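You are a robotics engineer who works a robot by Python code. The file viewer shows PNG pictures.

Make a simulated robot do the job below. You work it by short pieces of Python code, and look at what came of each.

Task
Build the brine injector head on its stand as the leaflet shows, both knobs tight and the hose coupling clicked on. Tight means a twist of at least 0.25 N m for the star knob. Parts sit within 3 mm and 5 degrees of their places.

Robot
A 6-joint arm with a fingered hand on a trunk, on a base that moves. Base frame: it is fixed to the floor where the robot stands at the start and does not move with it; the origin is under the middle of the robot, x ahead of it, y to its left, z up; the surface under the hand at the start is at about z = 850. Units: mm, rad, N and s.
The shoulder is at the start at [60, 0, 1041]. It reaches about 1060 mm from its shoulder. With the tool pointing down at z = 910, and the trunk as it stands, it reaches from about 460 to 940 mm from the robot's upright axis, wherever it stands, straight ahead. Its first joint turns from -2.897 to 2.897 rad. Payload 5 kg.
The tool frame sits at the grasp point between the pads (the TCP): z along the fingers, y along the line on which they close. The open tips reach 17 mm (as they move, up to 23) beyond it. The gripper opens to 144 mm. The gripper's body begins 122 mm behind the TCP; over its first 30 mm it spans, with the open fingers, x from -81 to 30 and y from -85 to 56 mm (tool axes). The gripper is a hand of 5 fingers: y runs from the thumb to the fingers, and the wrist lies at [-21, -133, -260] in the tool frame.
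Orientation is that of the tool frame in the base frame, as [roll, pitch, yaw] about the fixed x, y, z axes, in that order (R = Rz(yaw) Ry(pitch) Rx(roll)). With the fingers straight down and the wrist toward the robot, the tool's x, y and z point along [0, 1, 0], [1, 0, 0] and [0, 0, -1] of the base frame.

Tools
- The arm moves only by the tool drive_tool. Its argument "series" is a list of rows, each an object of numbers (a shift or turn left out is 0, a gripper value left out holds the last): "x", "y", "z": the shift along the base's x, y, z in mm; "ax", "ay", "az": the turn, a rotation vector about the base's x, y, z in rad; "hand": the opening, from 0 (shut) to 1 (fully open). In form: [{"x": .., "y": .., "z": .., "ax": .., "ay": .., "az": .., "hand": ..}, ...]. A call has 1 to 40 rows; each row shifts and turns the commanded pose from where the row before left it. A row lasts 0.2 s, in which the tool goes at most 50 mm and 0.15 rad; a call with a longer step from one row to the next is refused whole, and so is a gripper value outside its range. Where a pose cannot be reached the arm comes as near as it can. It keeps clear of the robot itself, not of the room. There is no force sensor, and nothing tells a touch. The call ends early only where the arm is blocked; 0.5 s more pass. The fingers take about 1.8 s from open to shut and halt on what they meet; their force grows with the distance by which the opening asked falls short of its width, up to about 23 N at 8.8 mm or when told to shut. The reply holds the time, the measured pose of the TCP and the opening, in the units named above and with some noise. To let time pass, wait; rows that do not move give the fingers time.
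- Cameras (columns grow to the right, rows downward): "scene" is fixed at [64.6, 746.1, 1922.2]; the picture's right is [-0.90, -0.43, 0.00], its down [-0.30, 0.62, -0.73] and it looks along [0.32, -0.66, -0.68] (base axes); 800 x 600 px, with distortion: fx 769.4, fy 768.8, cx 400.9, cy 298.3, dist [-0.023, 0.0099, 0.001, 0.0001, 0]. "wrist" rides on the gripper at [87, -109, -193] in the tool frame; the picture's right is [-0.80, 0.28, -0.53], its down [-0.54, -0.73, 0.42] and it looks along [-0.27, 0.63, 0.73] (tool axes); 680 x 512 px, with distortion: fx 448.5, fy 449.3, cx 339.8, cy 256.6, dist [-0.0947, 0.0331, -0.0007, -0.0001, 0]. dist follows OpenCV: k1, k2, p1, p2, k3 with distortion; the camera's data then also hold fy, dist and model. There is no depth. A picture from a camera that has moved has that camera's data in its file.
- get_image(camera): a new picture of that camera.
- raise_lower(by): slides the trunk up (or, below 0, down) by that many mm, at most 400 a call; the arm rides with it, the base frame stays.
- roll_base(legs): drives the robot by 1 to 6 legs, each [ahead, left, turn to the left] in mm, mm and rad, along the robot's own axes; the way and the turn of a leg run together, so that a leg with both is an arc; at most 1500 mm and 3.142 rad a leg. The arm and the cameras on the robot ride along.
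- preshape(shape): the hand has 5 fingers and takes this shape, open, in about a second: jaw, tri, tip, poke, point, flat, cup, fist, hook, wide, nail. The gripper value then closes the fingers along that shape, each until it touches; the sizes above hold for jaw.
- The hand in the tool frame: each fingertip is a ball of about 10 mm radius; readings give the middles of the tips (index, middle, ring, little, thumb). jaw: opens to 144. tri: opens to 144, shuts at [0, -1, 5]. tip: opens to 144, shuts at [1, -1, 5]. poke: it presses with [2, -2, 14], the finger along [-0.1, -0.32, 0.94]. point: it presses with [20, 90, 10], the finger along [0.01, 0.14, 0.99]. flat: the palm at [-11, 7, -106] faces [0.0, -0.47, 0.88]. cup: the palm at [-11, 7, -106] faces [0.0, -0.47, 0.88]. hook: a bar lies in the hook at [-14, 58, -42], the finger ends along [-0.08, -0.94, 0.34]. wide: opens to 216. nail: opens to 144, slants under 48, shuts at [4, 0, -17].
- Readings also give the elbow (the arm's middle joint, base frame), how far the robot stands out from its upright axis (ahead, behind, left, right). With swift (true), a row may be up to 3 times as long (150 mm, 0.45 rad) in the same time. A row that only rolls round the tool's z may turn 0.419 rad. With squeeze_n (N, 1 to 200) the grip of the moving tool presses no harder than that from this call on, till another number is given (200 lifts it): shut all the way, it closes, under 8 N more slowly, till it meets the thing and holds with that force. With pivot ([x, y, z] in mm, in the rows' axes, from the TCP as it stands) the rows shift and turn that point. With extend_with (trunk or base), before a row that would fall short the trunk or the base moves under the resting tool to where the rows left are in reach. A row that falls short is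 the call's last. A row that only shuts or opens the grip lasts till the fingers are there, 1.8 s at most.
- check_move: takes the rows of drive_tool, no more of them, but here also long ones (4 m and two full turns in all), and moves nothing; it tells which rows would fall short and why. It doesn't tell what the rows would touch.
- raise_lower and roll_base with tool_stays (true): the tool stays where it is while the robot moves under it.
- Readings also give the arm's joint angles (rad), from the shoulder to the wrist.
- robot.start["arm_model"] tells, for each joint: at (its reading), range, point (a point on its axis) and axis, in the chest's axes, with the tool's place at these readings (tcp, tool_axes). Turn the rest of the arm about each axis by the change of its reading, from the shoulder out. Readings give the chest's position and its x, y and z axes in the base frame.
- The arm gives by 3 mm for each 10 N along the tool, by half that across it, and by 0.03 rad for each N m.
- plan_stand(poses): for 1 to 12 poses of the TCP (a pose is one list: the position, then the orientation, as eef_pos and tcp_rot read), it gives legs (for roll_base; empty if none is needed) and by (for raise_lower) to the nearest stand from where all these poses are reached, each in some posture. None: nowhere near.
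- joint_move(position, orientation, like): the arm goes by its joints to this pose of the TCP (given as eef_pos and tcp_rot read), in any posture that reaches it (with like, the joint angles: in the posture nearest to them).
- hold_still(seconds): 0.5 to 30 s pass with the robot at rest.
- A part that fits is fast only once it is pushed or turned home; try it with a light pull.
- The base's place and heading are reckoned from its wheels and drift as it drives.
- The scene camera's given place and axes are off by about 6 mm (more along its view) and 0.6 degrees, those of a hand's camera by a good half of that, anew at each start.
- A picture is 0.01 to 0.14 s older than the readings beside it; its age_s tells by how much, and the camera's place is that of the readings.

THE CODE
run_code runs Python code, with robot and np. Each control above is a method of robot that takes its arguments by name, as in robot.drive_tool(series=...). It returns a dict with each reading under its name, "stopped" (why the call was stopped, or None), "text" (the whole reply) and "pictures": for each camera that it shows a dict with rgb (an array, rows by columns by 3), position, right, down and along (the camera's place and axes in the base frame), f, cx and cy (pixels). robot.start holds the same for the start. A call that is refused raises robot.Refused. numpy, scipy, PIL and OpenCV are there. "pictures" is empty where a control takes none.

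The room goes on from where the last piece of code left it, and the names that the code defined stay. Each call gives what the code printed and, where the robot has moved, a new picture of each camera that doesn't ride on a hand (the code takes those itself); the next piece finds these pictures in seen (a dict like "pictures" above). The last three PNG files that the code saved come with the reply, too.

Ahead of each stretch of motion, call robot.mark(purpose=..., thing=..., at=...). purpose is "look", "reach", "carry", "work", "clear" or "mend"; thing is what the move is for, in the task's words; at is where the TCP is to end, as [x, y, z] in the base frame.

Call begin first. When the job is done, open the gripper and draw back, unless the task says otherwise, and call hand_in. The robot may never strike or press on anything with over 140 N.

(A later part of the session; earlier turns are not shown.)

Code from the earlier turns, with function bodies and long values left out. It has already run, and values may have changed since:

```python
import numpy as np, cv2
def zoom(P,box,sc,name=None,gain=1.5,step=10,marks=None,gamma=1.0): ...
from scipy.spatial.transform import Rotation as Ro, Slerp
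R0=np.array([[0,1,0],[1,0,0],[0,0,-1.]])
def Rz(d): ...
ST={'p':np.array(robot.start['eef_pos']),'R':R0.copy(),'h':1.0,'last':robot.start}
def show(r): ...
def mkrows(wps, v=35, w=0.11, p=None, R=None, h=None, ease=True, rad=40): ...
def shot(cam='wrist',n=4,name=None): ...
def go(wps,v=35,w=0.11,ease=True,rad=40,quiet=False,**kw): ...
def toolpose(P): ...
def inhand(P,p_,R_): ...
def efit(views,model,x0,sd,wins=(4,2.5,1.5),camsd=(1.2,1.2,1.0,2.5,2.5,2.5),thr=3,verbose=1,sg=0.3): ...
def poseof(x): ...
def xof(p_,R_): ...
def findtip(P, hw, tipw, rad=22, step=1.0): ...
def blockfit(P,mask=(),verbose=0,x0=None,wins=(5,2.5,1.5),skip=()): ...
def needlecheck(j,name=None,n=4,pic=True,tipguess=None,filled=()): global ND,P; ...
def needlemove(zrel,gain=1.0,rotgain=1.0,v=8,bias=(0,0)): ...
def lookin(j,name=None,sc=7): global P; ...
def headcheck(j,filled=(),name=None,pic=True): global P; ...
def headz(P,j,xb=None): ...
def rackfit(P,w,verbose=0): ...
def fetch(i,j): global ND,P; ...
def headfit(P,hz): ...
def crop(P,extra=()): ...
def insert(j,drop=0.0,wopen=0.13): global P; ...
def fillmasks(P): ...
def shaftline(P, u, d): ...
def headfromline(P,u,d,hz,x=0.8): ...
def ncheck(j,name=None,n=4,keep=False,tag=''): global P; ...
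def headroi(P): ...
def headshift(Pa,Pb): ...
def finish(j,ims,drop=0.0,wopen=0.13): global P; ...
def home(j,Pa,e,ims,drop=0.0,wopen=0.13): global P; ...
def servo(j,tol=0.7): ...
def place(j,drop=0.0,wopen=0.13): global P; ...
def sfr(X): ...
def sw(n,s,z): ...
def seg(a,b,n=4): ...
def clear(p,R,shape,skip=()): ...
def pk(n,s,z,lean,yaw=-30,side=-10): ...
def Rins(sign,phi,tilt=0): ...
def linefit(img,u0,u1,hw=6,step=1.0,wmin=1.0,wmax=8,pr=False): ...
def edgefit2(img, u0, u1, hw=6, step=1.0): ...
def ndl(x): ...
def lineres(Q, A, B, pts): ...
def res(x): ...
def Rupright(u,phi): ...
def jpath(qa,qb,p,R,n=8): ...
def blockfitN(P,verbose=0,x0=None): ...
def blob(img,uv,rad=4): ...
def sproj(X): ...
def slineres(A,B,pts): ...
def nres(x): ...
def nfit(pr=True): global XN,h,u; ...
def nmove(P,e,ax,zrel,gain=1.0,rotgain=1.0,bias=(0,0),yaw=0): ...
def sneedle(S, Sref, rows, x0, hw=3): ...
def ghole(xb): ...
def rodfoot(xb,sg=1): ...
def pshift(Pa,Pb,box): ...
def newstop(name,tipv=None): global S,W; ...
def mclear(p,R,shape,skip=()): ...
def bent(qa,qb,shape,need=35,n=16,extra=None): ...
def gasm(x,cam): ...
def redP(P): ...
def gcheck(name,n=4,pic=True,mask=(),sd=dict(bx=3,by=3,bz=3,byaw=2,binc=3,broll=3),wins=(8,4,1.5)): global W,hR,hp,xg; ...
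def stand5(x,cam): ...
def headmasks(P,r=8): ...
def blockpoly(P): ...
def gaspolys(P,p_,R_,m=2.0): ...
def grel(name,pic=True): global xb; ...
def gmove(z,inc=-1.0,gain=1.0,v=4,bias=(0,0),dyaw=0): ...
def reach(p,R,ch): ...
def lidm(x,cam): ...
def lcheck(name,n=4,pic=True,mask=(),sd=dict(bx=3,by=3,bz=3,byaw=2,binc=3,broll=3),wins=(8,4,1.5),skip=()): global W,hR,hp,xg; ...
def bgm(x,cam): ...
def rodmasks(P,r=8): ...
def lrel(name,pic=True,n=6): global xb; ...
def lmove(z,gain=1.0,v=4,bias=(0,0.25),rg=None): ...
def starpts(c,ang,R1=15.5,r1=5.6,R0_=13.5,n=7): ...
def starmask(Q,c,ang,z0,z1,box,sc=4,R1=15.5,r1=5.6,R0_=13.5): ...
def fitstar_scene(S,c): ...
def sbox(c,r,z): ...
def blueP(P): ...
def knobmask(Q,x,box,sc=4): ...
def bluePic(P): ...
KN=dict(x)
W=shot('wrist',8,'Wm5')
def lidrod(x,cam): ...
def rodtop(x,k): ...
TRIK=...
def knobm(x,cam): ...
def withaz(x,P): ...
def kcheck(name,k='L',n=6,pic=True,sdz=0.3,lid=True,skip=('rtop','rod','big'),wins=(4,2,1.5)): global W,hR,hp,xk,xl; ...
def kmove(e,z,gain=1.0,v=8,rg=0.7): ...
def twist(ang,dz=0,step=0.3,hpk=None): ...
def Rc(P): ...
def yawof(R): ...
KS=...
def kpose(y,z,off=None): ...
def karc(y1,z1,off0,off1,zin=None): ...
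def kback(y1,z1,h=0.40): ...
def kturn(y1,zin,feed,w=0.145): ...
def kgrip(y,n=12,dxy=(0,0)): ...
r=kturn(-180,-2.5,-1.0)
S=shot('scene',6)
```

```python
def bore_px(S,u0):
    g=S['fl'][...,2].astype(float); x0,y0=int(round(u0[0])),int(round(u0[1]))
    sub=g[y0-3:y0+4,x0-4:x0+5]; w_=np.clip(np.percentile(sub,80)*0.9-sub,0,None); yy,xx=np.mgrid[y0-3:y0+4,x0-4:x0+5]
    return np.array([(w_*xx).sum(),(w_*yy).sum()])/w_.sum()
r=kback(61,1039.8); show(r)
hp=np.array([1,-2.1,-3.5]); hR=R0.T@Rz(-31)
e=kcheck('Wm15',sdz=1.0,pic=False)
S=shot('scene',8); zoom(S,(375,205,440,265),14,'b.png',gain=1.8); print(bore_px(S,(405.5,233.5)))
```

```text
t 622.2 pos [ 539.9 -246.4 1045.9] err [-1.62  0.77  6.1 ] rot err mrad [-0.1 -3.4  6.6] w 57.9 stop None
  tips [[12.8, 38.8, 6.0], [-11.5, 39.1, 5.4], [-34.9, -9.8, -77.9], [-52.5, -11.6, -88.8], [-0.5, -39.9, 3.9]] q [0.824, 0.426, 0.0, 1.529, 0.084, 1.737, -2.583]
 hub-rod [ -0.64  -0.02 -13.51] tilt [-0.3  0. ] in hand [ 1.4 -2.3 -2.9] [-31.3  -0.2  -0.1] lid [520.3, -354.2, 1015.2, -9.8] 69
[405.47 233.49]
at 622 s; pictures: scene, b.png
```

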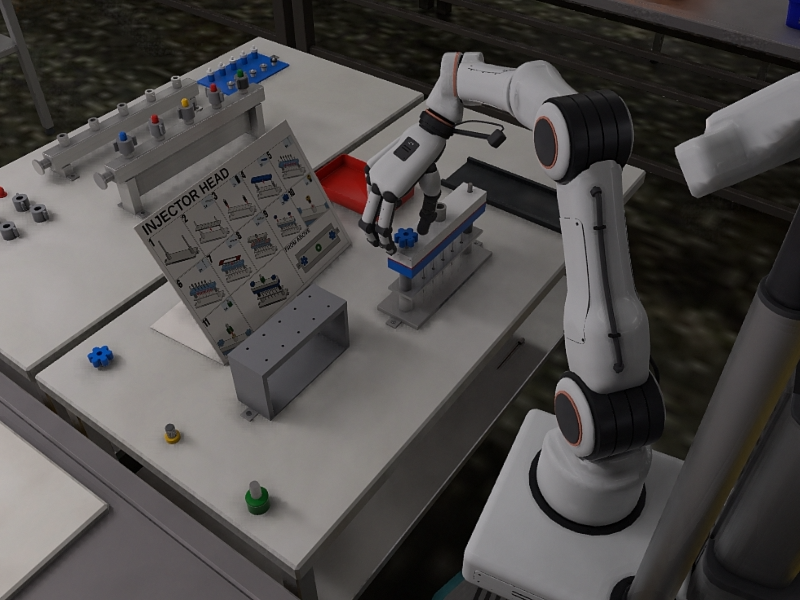

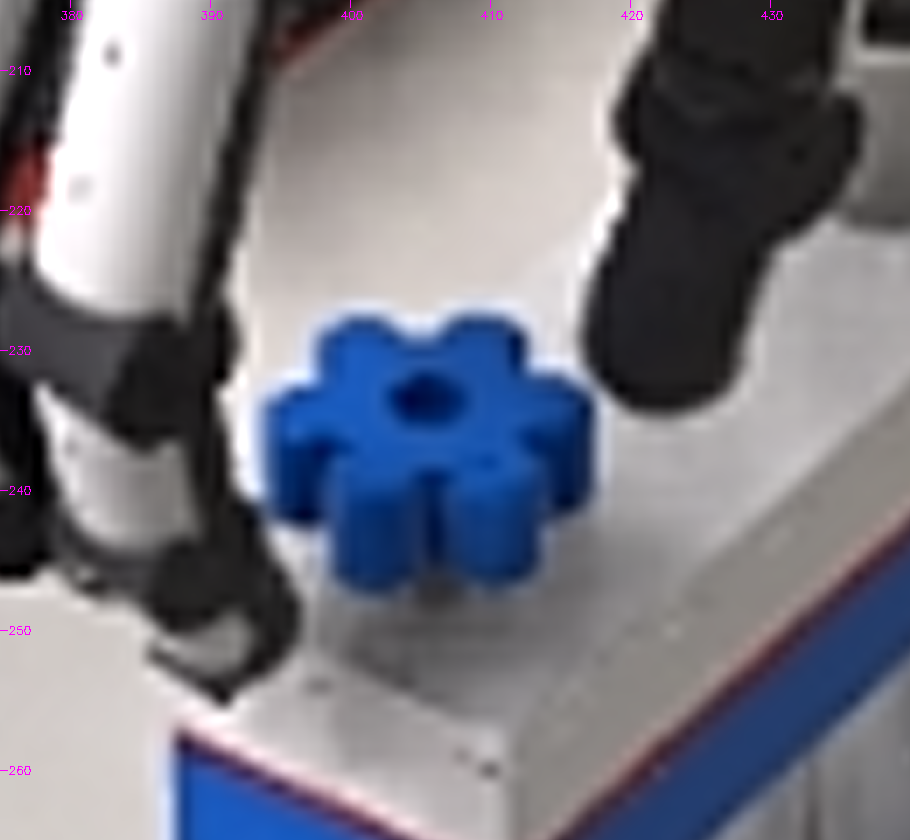

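```python
def kmeas(name,k='L',u0=(405.5,234.5),pic=False):
    global hp,hR
    hp=np.array([1,-2.1,hp[2]]); 
    e=kcheck(name,k=k,sdz=1.0,pic=pic); S=shot('scene',8,name+'s'); ky=Ro.from_matrix(poseof(xk)[1]).as_euler('ZYX',degrees=True)[0]
    print('  gap %.2f'%(e[2]+18.2),'knob yaw %.1f'%ky,'bore',bore_px(S,u0)); return e,S,ky
zc=1039.0
for i in range(2):
    kgrip(60); r=kturn(-180,-1.0,-1.1)
    zc-=1.1; r=kback(61,zc)
    hR=R0.T@Rz(-31); e,S,ky=kmeas('Wm%d'%(16+i))
zoom(S,(375,205,440,265),14,'b.png',gain=1.8);
```

```text
t 623.8 pos [ 540.7 -243.6 1044.9] err [-1.54  2.38  5.1 ] rot err mrad [ 1.9  0.1 10. ] w 33.5 stop None
  tips [[13.0, 22.7, 5.4], [-12.0, 23.4, 5.3], [-35.3, -10.0, -78.6], [-52.5, -11.6, -88.8], [-0.6, -31.9, 4.4]] q [0.824, 0.421, 0.0, 1.538, 0.094, 1.723, -2.56]
t 630.3 pos [ 535.4 -247.1 1044.3] err [-1.   3.4  6.6] rot err mrad [ 3.   2.6 10.8] w 30.2 stop None
  tips [[12.9, 21.9, 6.3], [-12.2, 22.9, 4.9], [-35.9, -5.3, -93.0], [-51.9, -7.2, -99.7], [-0.8, -29.5, 4.3]] q [0.456, 0.586, 0.0, 1.288, -1.154, 2.353, 1.813]
 hub-rod [ -1.16  -0.47 -13.29] tilt [-0.2  0.1] in hand [ 0.9 -2.3 -2.9] [-30.3  -0.3  -0. ] lid [521.4, -354.7, 1015.3, -9.9] 68
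  gap 4.91 knob yaw 31.4 bore [405.59 233.97]
t 640.4 pos [ 540.3 -243.1 1044.5] err [-1.95  2.88  6.6 ] rot err mrad [ 5.5  0.3 15. ] w 31.8 stop None
  tips [[12.2, 22.4, 6.3], [-12.5, 23.3, 4.8], [-34.4, -10.5, -80.9], [-52.1, -11.6, -89.4], [0.2, -31.9, 4.1]] q [0.824, 0.424, 0.0, 1.536, 0.093, 1.726, -2.567]
t 646.9 pos [ 534.5 -248.1 1042.7] err [-1.9  2.4  6.9] rot err mrad [-5.   1.6 10.8] w 28.9 stop None
  tips [[12.2, 22.4, 6.3], [-12.3, 23.0, 6.0], [-36.2, -5.9, -93.2], [-51.7, -8.0, -100.3], [-1.4, -30.9, 4.3]] q [0.454, 0.59, 0.0, 1.288, -1.157, 2.351, 1.819]
 hub-rod [ -0.86  -0.16 -14.97] tilt [-0.3  0.3] in hand [ 1.4 -2.1 -2.3] [-29.2  -0.3  -0.3] lid [520.9, -355.6, 1015.5, -9.9] 70
  gap 3.23 knob yaw 32.7 bore [405.57 234.34]
at 655 s; pictures: scene, b.png
```

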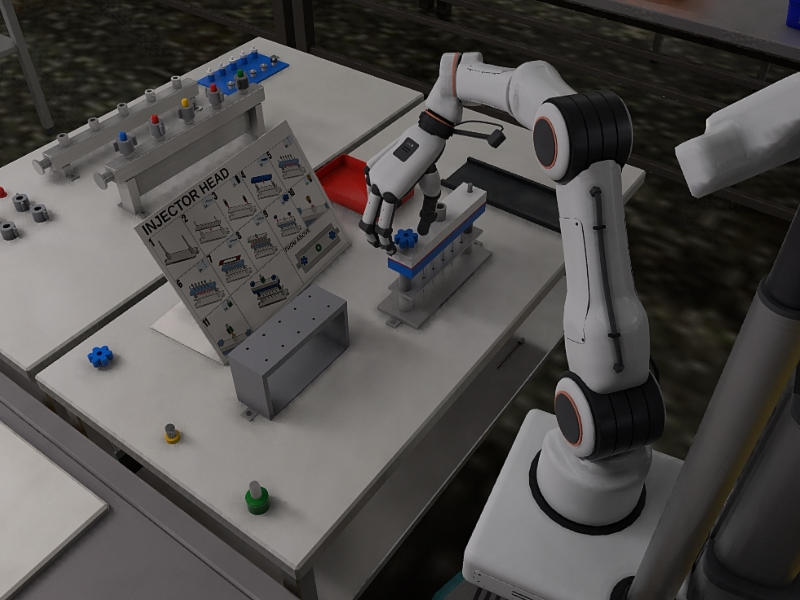

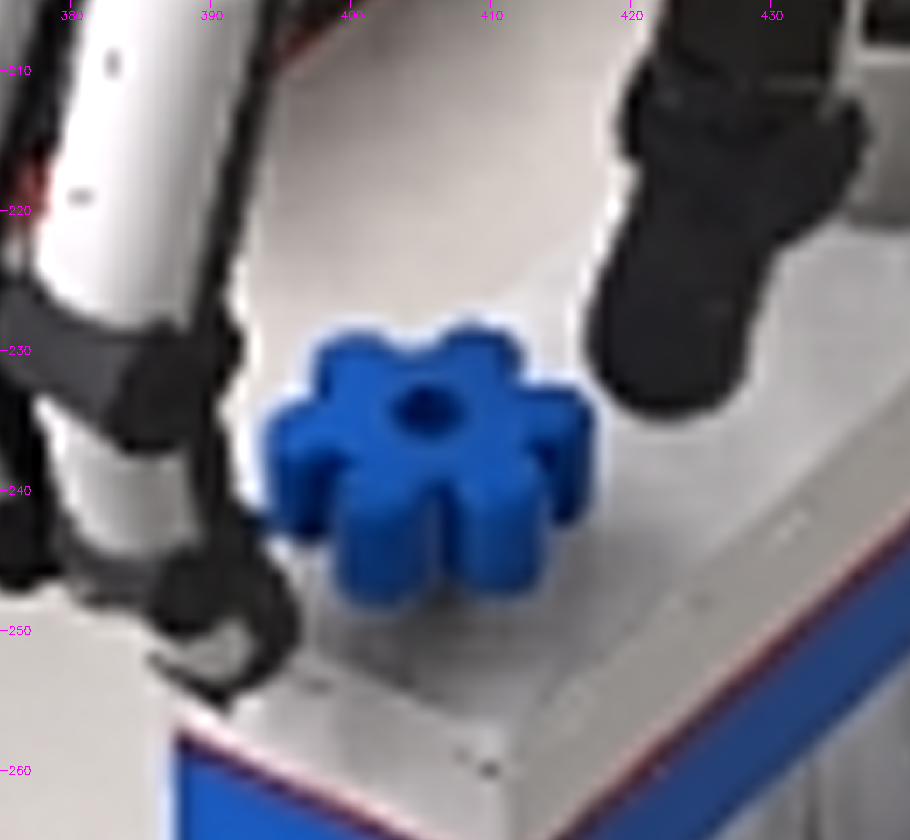

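```python
def kin(name,pic=False):
    global hp,hR,W,xk
    W=shot('wrist',5,name); pt,Rt=toolpose(W); best=None
    for y0 in (-60,-50,-40,-30,-20,-10):
        x0=dict(KN); x0.update(xof(pt+Rt@np.array([0.4,-4,hp[2]]),Rt@R0.T@Rz(y0)))
        try: x_,o=efit([dict(P=W,fix=True,mask=[TRIK])],knobm,withaz(x0,W),dict(bx=2,by=2,bz=1,byaw=4,binc=1,broll=1),wins=(4,2,1.5),verbose=0)
        except Exception as ex: continue
        n_=int(o[0]['ok'].sum())
        if best is None or n_>best[0]: best=(n_,x_,o)
    n_,xk,o=best; a,b=inhand(W,*poseof(xk)); ky=Ro.from_matrix(poseof(xk)[1]).as_euler('ZYX',degrees=True)[0]
    print('  in hand',a.round(1),Ro.from_matrix(R0@b).as_euler('ZXY',degrees=True).round(1),'knob yaw %.1f'%ky,'n',n_,'give mrad %.1f'%(1000*Ro.from_matrix(Rt@ST['R'].T).as_rotvec()[2]))
    if pic: zoom(W,(250,290,400,430),6,'a.png',gain=1.6,marks=o[0]['u'][o[0]['ok']],step=20)
    return ky
kgrip(62); r=kturn(-178,-1.0,-1.0); kin('Wm18',True)
```

```text
t 657.2 pos [ 541.3 -243.  1043.4] err [-0.84  2.91  6.6 ] rot err mrad [ 0.9  2.9 14.1] w 28.8 stop None
  tips [[12.7, 22.9, 5.5], [-12.0, 23.4, 5.7], [-35.3, -10.1, -86.1], [-51.3, -10.0, -94.6], [-0.2, -29.6, 3.5]] q [0.817, 0.435, 0.0, 1.518, 0.068, 1.751, -2.597]
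t 663.7 pos [ 534.5 -246.3 1041.9] err [-1.9   4.32  7.1 ] rot err mrad [-0.1  2.6  9.9] w 28.3 stop None
  tips [[11.9, 23.5, 5.9], [-12.0, 23.4, 5.7], [-34.7, -6.3, -93.4], [-53.1, -7.9, -100.6], [-0.5, -29.8, 4.5]] q [0.449, 0.578, 0.0, 1.306, -1.152, 2.323, 1.808]
  in hand [ 1.8 -4.2 -2.7] [-30.1  -0.5  -0.2] knob yaw 152.7 n 59 give mrad 13.9
at 664 s; pictures: scene, a.png
```

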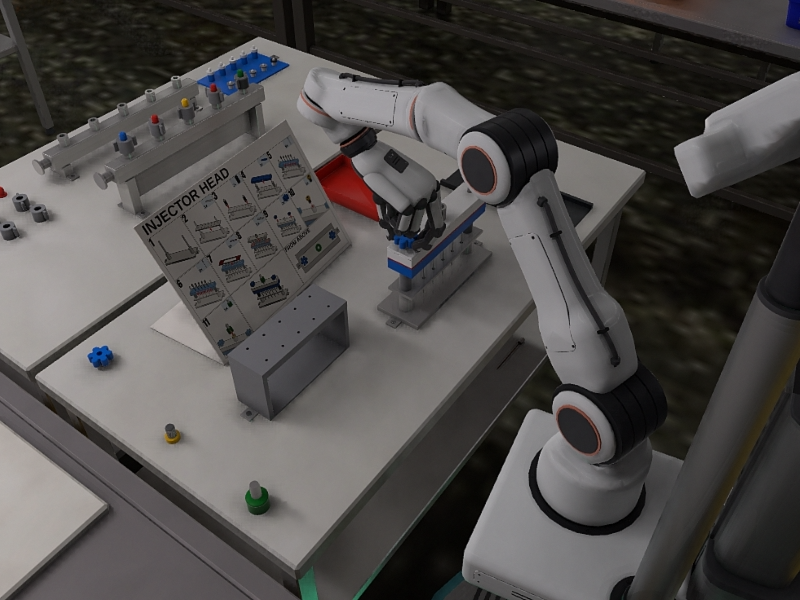

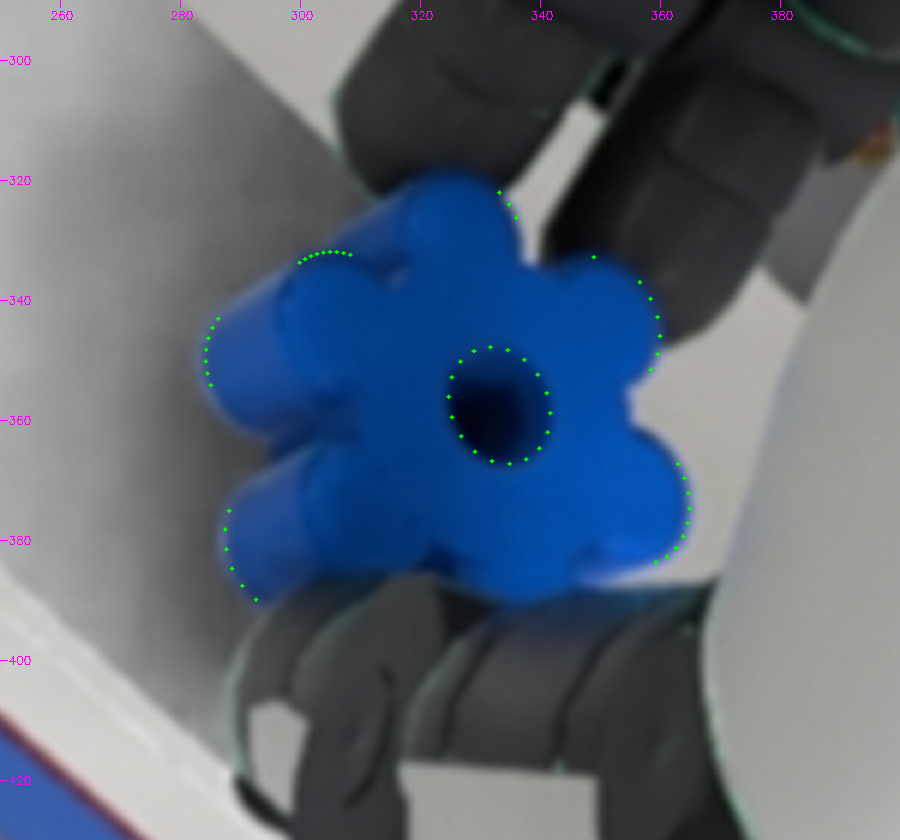

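```python
KS['c']=lambda y: np.array([np.interp(y,[-178,62],[540.2,539.8]),np.interp(y,[-178,62],[-251.8,-249.2])])
zc=1034.5; r=kback(63,zc); hR=R0.T@Rz(-31); e,S,ky=kmeas('Wm19',u0=(405.5,235))
kgrip(62); r=kturn(-178,-0.5,-1.0); kin('Wm20',True)
```

```text
hub-rod [ -1.34  -0.58 -14.98] tilt [-0.3 -0.1] in hand [ 0.9 -2.6 -2.5] [-30.7  -0.2  -0.2] lid [519.9, -354.5, 1015.5, -9.9] 73
  gap 3.22 knob yaw 33.1 bore [405.69 234.88]
t 674.0 pos [ 540.3 -243.7 1041. ] err [-1.14  2.41  6.5 ] rot err mrad [ 2.3  1.  17.1] w 31.2 stop None
  tips [[13.3, 22.8, 6.4], [-12.0, 23.7, 4.9], [-34.6, -9.6, -80.5], [-51.3, -11.0, -89.0], [0.1, -31.4, 3.5]] q [0.817, 0.436, 0.0, 1.522, 0.07, 1.749, -2.602]
t 680.5 pos [ 534.8 -248.5 1040.9] err [-1.9   3.42  7.9 ] rot err mrad [-0.1  1.6 14.9] w 28.2 stop None
  tips [[12.9, 21.5, 6.1], [-12.7, 23.2, 4.6], [-35.9, -6.1, -92.7], [-51.4, -7.7, -99.7], [-0.6, -30.7, 4.3]] q [0.45, 0.579, 0.0, 1.307, -1.15, 2.316, 1.808]
  in hand [ 0.6 -4.4 -2.8] [-28.7  -0.5  -0.2] knob yaw 154.3 n 61 give mrad 16.5
at 681 s; pictures: scene, a.png
```

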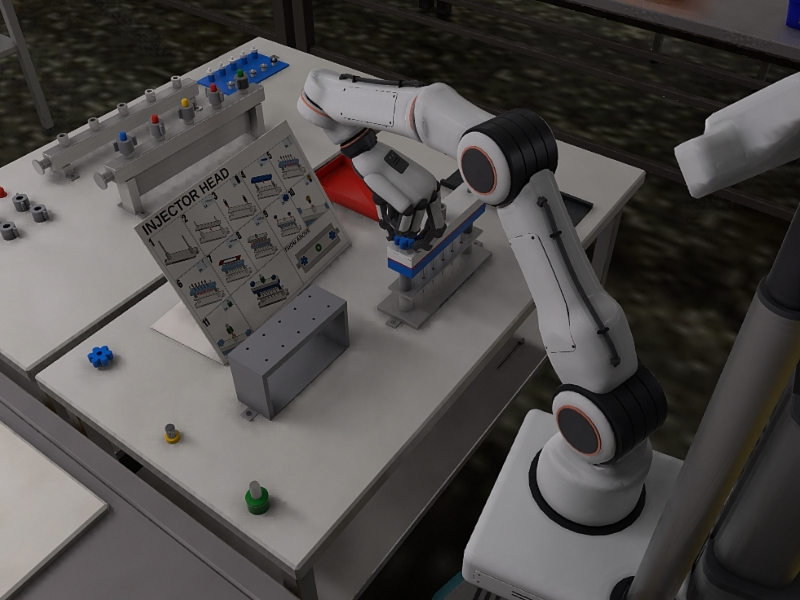

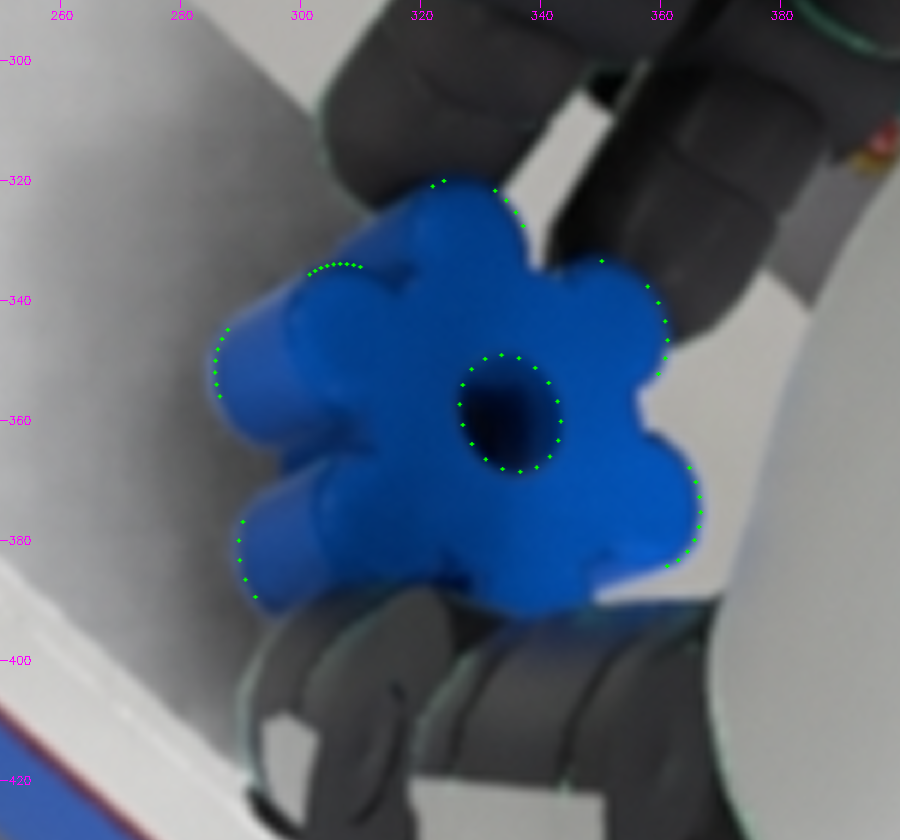

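```python
zc=1033.0; r=kback(64,zc); show(r); hR=R0.T@Rz(-31); e,S,ky=kmeas('Wm21',u0=(405.5,235.3))
kgrip(63); k0=kin('Wm22'); 
for y in (-17,-97,-177):
    r=kturn(y,0,-0.35); k1=kin('Wm23',True); lag=((k1-k0)-(y-63)+30)%60-30; print(' lag',round(lag,1))
    if abs(lag)>5: break
```

```text
t 689.0 pos [ 538.7 -245.4 1042. ] err [-2.02  1.91  9.  ] rot err mrad [ 2.3  1.1 18.2] w 58.1 stop None
  tips [[11.7, 39.4, 5.6], [-12.7, 38.5, 6.5], [-35.5, -10.0, -79.0], [-50.8, -10.7, -88.9], [0.0, -40.3, 4.1]] q [0.817, 0.449, 0.0, 1.506, 0.047, 1.777, -2.642]
 hub-rod [ -0.85  -0.21 -17.04] tilt [-0.1 -0.1] in hand [ 0.5 -2.8 -2.7] [-30.3  -0.   -0.1] lid [519.4, -354.3, 1014.8, -9.7] 73
  gap 1.16 knob yaw 35.0 bore [405.65 234.98]
t 690.7 pos [ 540.  -243.6 1040.8] err [-1.39  2.48  7.8 ] rot err mrad [-1.   1.6 20.6] w 34.4 stop None
  tips [[12.0, 22.3, 5.9], [-13.1, 24.4, 4.9], [-34.8, -9.8, -80.0], [-50.2, -10.2, -90.2], [0.7, -31.6, 4.3]] q [0.815, 0.442, 0.0, 1.515, 0.058, 1.761, -2.621]
  in hand [ 0.5 -4.5 -3.1] [-29.9  -0.1  -0.7] knob yaw 34.4 n 59 give mrad 21.9
t 693.2 pos [ 541.8 -248.2 1040.6] err [-1.48  2.88  7.95] rot err mrad [ 6.2 -0.2 18.9] w 30.9 stop None
  tips [[13.2, 22.6, 6.3], [-12.7, 24.3, 6.8], [-34.8, -7.1, -92.1], [-51.6, -8.0, -100.5], [-0.2, -29.8, 3.5]] q [0.745, 0.009, 0.0, 2.079, 0.401, 0.616, -1.025]
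  in hand [ 1.8 -4.4 -3.8] [-29.8  -0.3  -0.6] knob yaw -45.6 n 59 give mrad 20.8
 lag 0.1
t 695.9 pos [ 537.6 -252.  1040.6] err [-2.04  2.4   8.3 ] rot err mrad [ 0.8  1.9 21.2] w 31.0 stop None
  tips [[13.2, 22.6, 6.3], [-12.8, 22.6, 5.6], [-34.8, -7.1, -92.1], [-51.6, -8.0, -100.5], [1.2, -31.0, 4.5]] q [0.372, 0.126, 0.0, 1.943, -1.08, 1.211, 1.365]
  in hand [ 2.5 -4.9 -3.5] [-31.1  -0.2  -0.4] knob yaw -127.0 n 60 give mrad 19.6
 lag -1.4
t 698.5 pos [ 535.  -247.4 1039.8] err [-1.7   4.57  7.85] rot err mrad [ 0.2 -2.6 14.4] w 32.1 stop None
  tips [[13.1, 21.8, 5.2], [-12.7, 23.0, 4.6], [-34.8, -7.1, -92.1], [-51.6, -8.0, -100.5], [-1.5, -29.9, 3.3]] q [0.447, 0.574, 0.0, 1.316, -1.141, 2.299, 1.81]
  in hand [ 1.2 -4.3 -2.9] [-29.1  -0.3  -0.2] knob yaw 154.7 n 61 give mrad 14.1
 lag 0.3
at 698 s; pictures: scene, a.png
```

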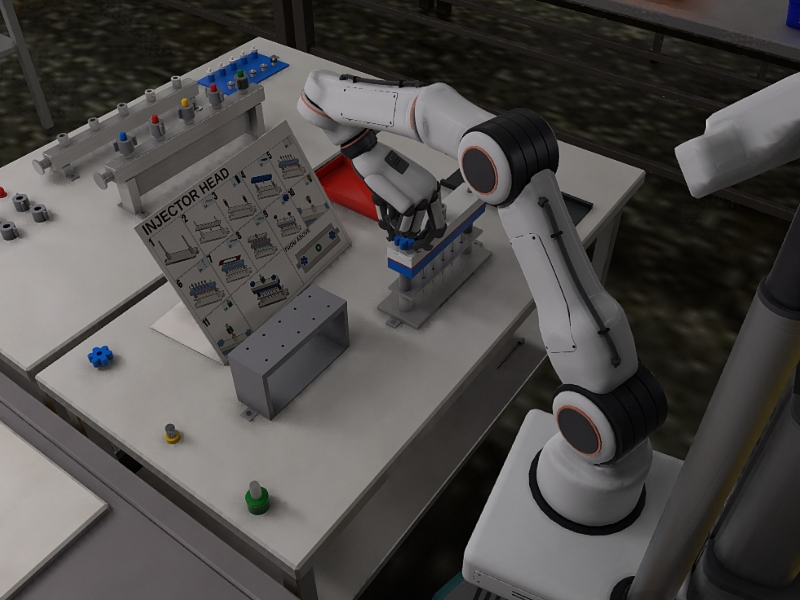

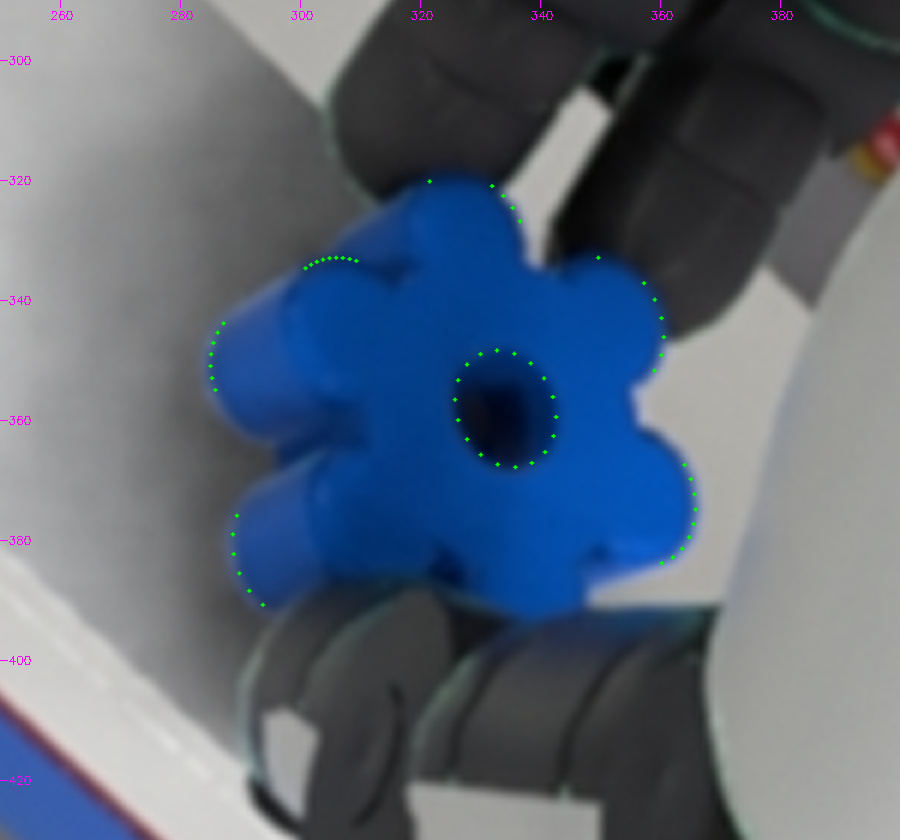

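```python
KS['c']=lambda y: np.array([np.interp(y,[-178,-97,-17,62],[540.2,541.2,540.2,539.8]),np.interp(y,[-178,-97,-17,62],[-252.2,-250.8,-249.0,-249.4])])
zc=1030.8; r=kback(64,zc); show(r); hR=R0.T@Rz(-31); e,S,ky=kmeas('Wm24',u0=(405.5,235.6))
kgrip(63); k0=kin('Wm25'); 
for y in (23,-17,-57,-97,-137,-177):
    r=kturn(y,0,-0.17); k1=kin('Wm26',True); lag=((k1-k0)-(y-63)+10)%60-10; print(' lag',round(lag,1))
    if abs(lag)>4: break
```

```text
t 706.8 pos [ 539.  -244.4 1039.3] err [-1.72  3.11  8.5 ] rot err mrad [-0.8 -0.7 25.2] w 58.1 stop None
  tips [[12.5, 39.0, 6.0], [-11.7, 39.0, 5.1], [-34.6, -9.7, -78.5], [-50.4, -11.9, -88.7], [0.1, -39.7, 4.1]] q [0.817, 0.45, 0.0, 1.506, 0.045, 1.777, -2.648]
 hub-rod [ -0.33   0.37 -18.95] tilt [-0.1  0. ] in hand [ 0.8 -2.2 -3.1] [-30.6  -0.   -0.1] lid [520.1, -355.6, 1015.6, -9.9] 69
  gap -0.75 knob yaw 34.9 bore [405.75 235.56]
t 709.0 pos [ 540.3 -242.  1039. ] err [-1.09  4.28  8.2 ] rot err mrad [-0.1  1.2 24.6] w 30.9 stop None
  tips [[13.0, 22.2, 6.3], [-11.3, 22.7, 4.5], [-35.1, -10.4, -85.8], [-50.8, -10.1, -94.4], [-0.5, -31.4, 3.7]] q [0.815, 0.445, 0.0, 1.513, 0.058, 1.763, -2.627]
  in hand [ 1.1 -4.7 -3.7] [-29.6   0.   -0.7] knob yaw 34.7 n 61 give mrad 22.6
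t 710.8 pos [ 540.5 -244.9 1038.8] err [-2.72  2.93  8.17] rot err mrad [ 0.8  3.2 19.8] w 30.6 stop None
  tips [[11.6, 22.5, 6.5], [-13.2, 23.1, 5.0], [-34.8, -6.0, -92.5], [-51.8, -7.3, -100.6], [-0.4, -30.4, 3.9]] q [0.845, 0.209, 0.0, 1.841, 0.417, 1.183, -1.962]
  in hand [ 0.8 -4.3 -3.9] [-29.2  -0.5  -0.3] knob yaw -5.1 n 57 give mrad 19.2
 lag 0.2
t 712.5 pos [ 542.2 -247.8 1039.9] err [-1.35  2.22  9.44] rot err mrad [ 3.1 -3.6 26.9] w 30.6 stop None
  tips [[12.2, 21.6, 6.4], [-12.6, 24.0, 5.4], [-34.8, -6.0, -92.5], [-51.8, -7.3, -100.6], [-2.3, -29.7, 3.7]] q [0.745, 0.009, 0.0, 2.084, 0.417, 0.613, -1.044]
  in hand [ 0.5 -4.1 -3.9] [-25.8  -0.4  -0.3] knob yaw -41.3 n 56 give mrad 25.5
 lag 4.0
t 714.4 pos [ 538.2 -250.7 1039.6] err [-4.41  2.14  9.31] rot err mrad [ 4.4  1.7 30. ] w 29.1 stop None
  tips [[13.1, 20.6, 5.8], [-12.3, 20.1, 4.1], [-34.8, -6.0, -92.5], [-51.8, -7.3, -100.6], [-4.8, -30.1, 4.2]] q [0.532, -0.033, 0.0, 2.129, -0.702, 0.599, 0.698]
  in hand [ 4.4 -3.2 -4.2] [-3.6 -0.4 -0.4] knob yaw -58.9 n 50 give mrad 30.5
 lag 26.4
at 714 s; pictures: scene, a.png
```

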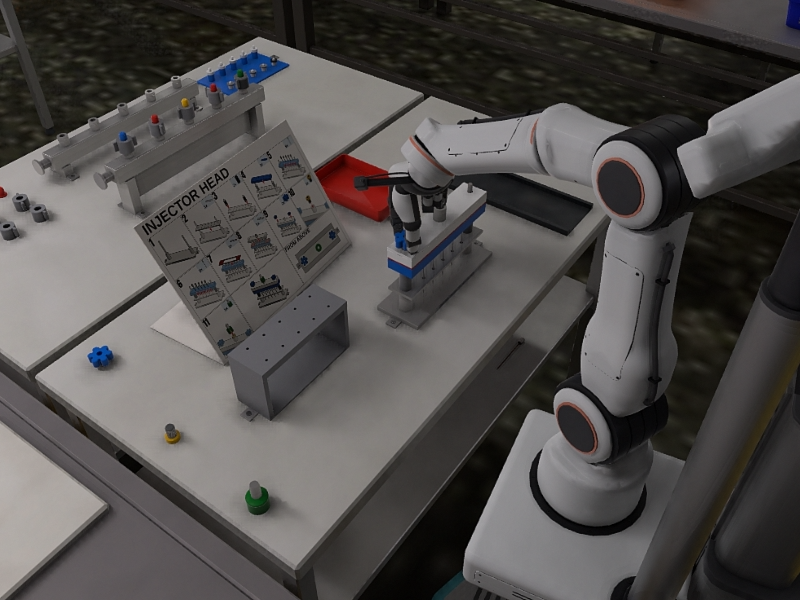

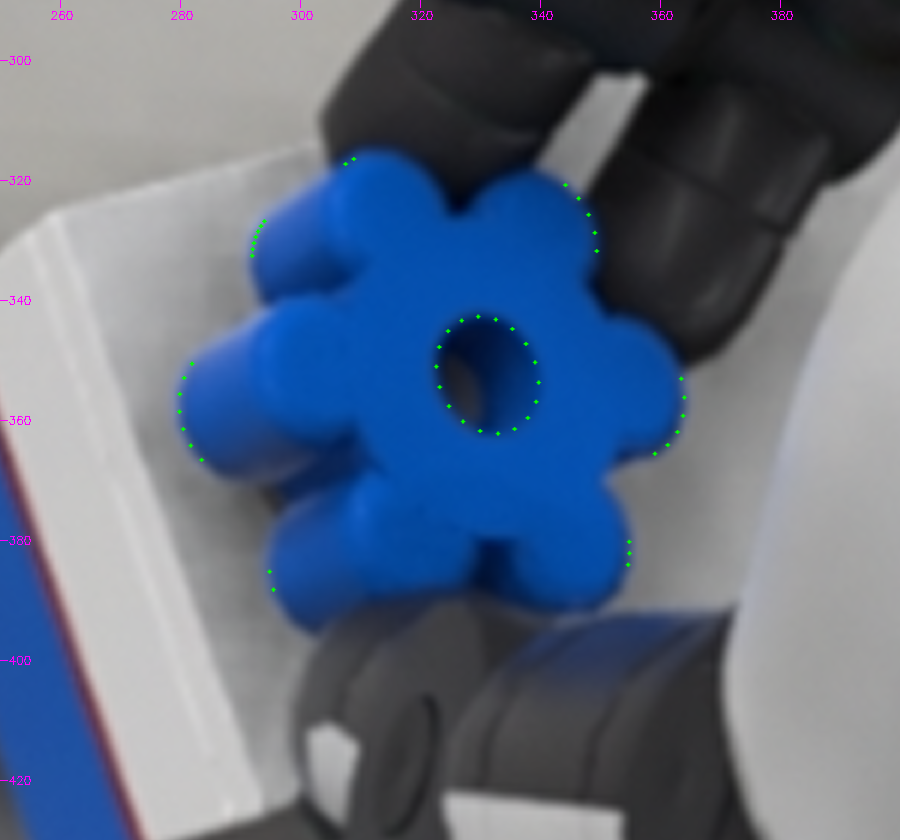

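```python
def give(n=20):
    P=shot('wrist',n); pt,Rt=toolpose(P); g=1000*Ro.from_matrix(Rt@ST['R'].T).as_rotvec(); print('  give mrad',g.round(1),'pos',(pt-ST['p']).round(1)); return g
give()
r=robot.drive_tool(series=[dict(hand=0.0)],squeeze_n=200); show(r); give(); kin('Wm27')
r=kturn(-72,0,0,w=0.08); give(); kin('Wm28',True)
```

```text
give mrad [ 2.4  0.6 30.5] pos [-5.2  2.2  9.2]
t 715.0 pos [ 537.8 -250.9 1039.5] err [-4.81  1.94  9.21] rot err mrad [ 3.3  3.4 32. ] w 27.2 stop None
  tips [[13.1, 20.6, 5.8], [-12.2, 18.8, 4.9], [-34.8, -6.0, -92.5], [-51.8, -7.3, -100.6], [-4.7, -29.0, 4.3]] q [0.534, -0.033, 0.0, 2.129, -0.702, 0.599, 0.695]
  give mrad [ 1.9  2.6 32.1] pos [-5.7  2.1  9.2]
  in hand [ 5.  -3.1 -4.6] [-64.1   0.1  -0.7] knob yaw -119.2 n 51 give mrad 32.1
t 716.5 pos [ 536.9 -249.8 1039.5] err [-5.07  3.77  9.21] rot err mrad [ 0.9  2.4 34.8] w 25.9 stop None
  tips [[13.1, 20.6, 5.8], [-12.2, 18.8, 4.9], [-34.8, -6.0, -92.5], [-51.8, -7.3, -100.6], [-4.7, -29.0, 4.3]] q [0.457, 0.003, 0.0, 2.087, -0.929, 0.806, 1.045]
  give mrad [ 3.2  1.6 36.5] pos [-5.3  4.   9.3]
  in hand [ 5.  -3.2 -4.5] [-64.5   0.2  -0.6] knob yaw -134.5 n 51 give mrad 36.5
at 716 s; pictures: scene, a.png
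```

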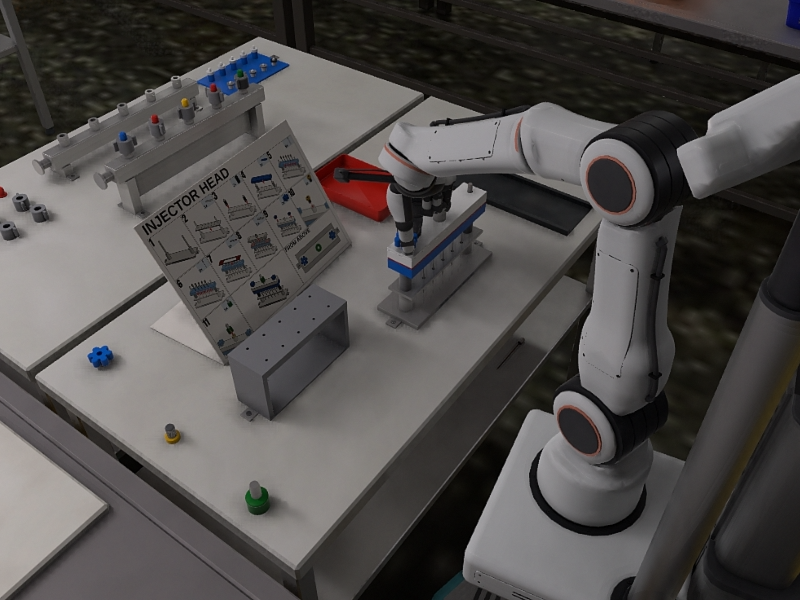

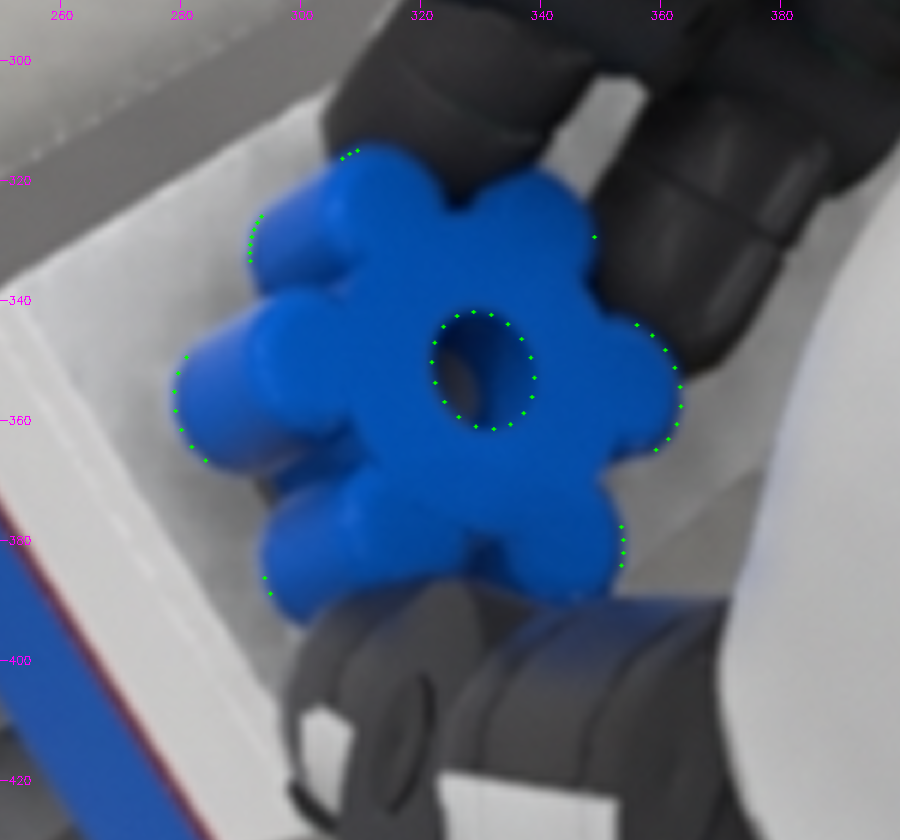

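```python
r=kturn(-87,0,0,w=0.08); give(); kin('Wm29',True)
```

```text
t 717.8 pos [ 537.4 -249.3 1039.4] err [-3.86  4.77  9.11] rot err mrad [ 7.4  2.6 45.6] w 26.3 stop None
  tips [[12.0, 19.8, 4.6], [-12.2, 18.8, 4.9], [-34.8, -6.0, -92.5], [-51.8, -7.3, -100.6], [-5.8, -28.8, 2.6]] q [0.403, 0.066, 0.0, 2.016, -1.028, 1.026, 1.246]
  give mrad [ 5.8  1.9 48.4] pos [-5.2  5.5  9.1]
  in hand [ 3.8 -3.3 -4.4] [-1.3 -0.5 -0.6] knob yaw -85.5 n 50 give mrad 48.4
at 718 s; pictures: scene, a.png
```

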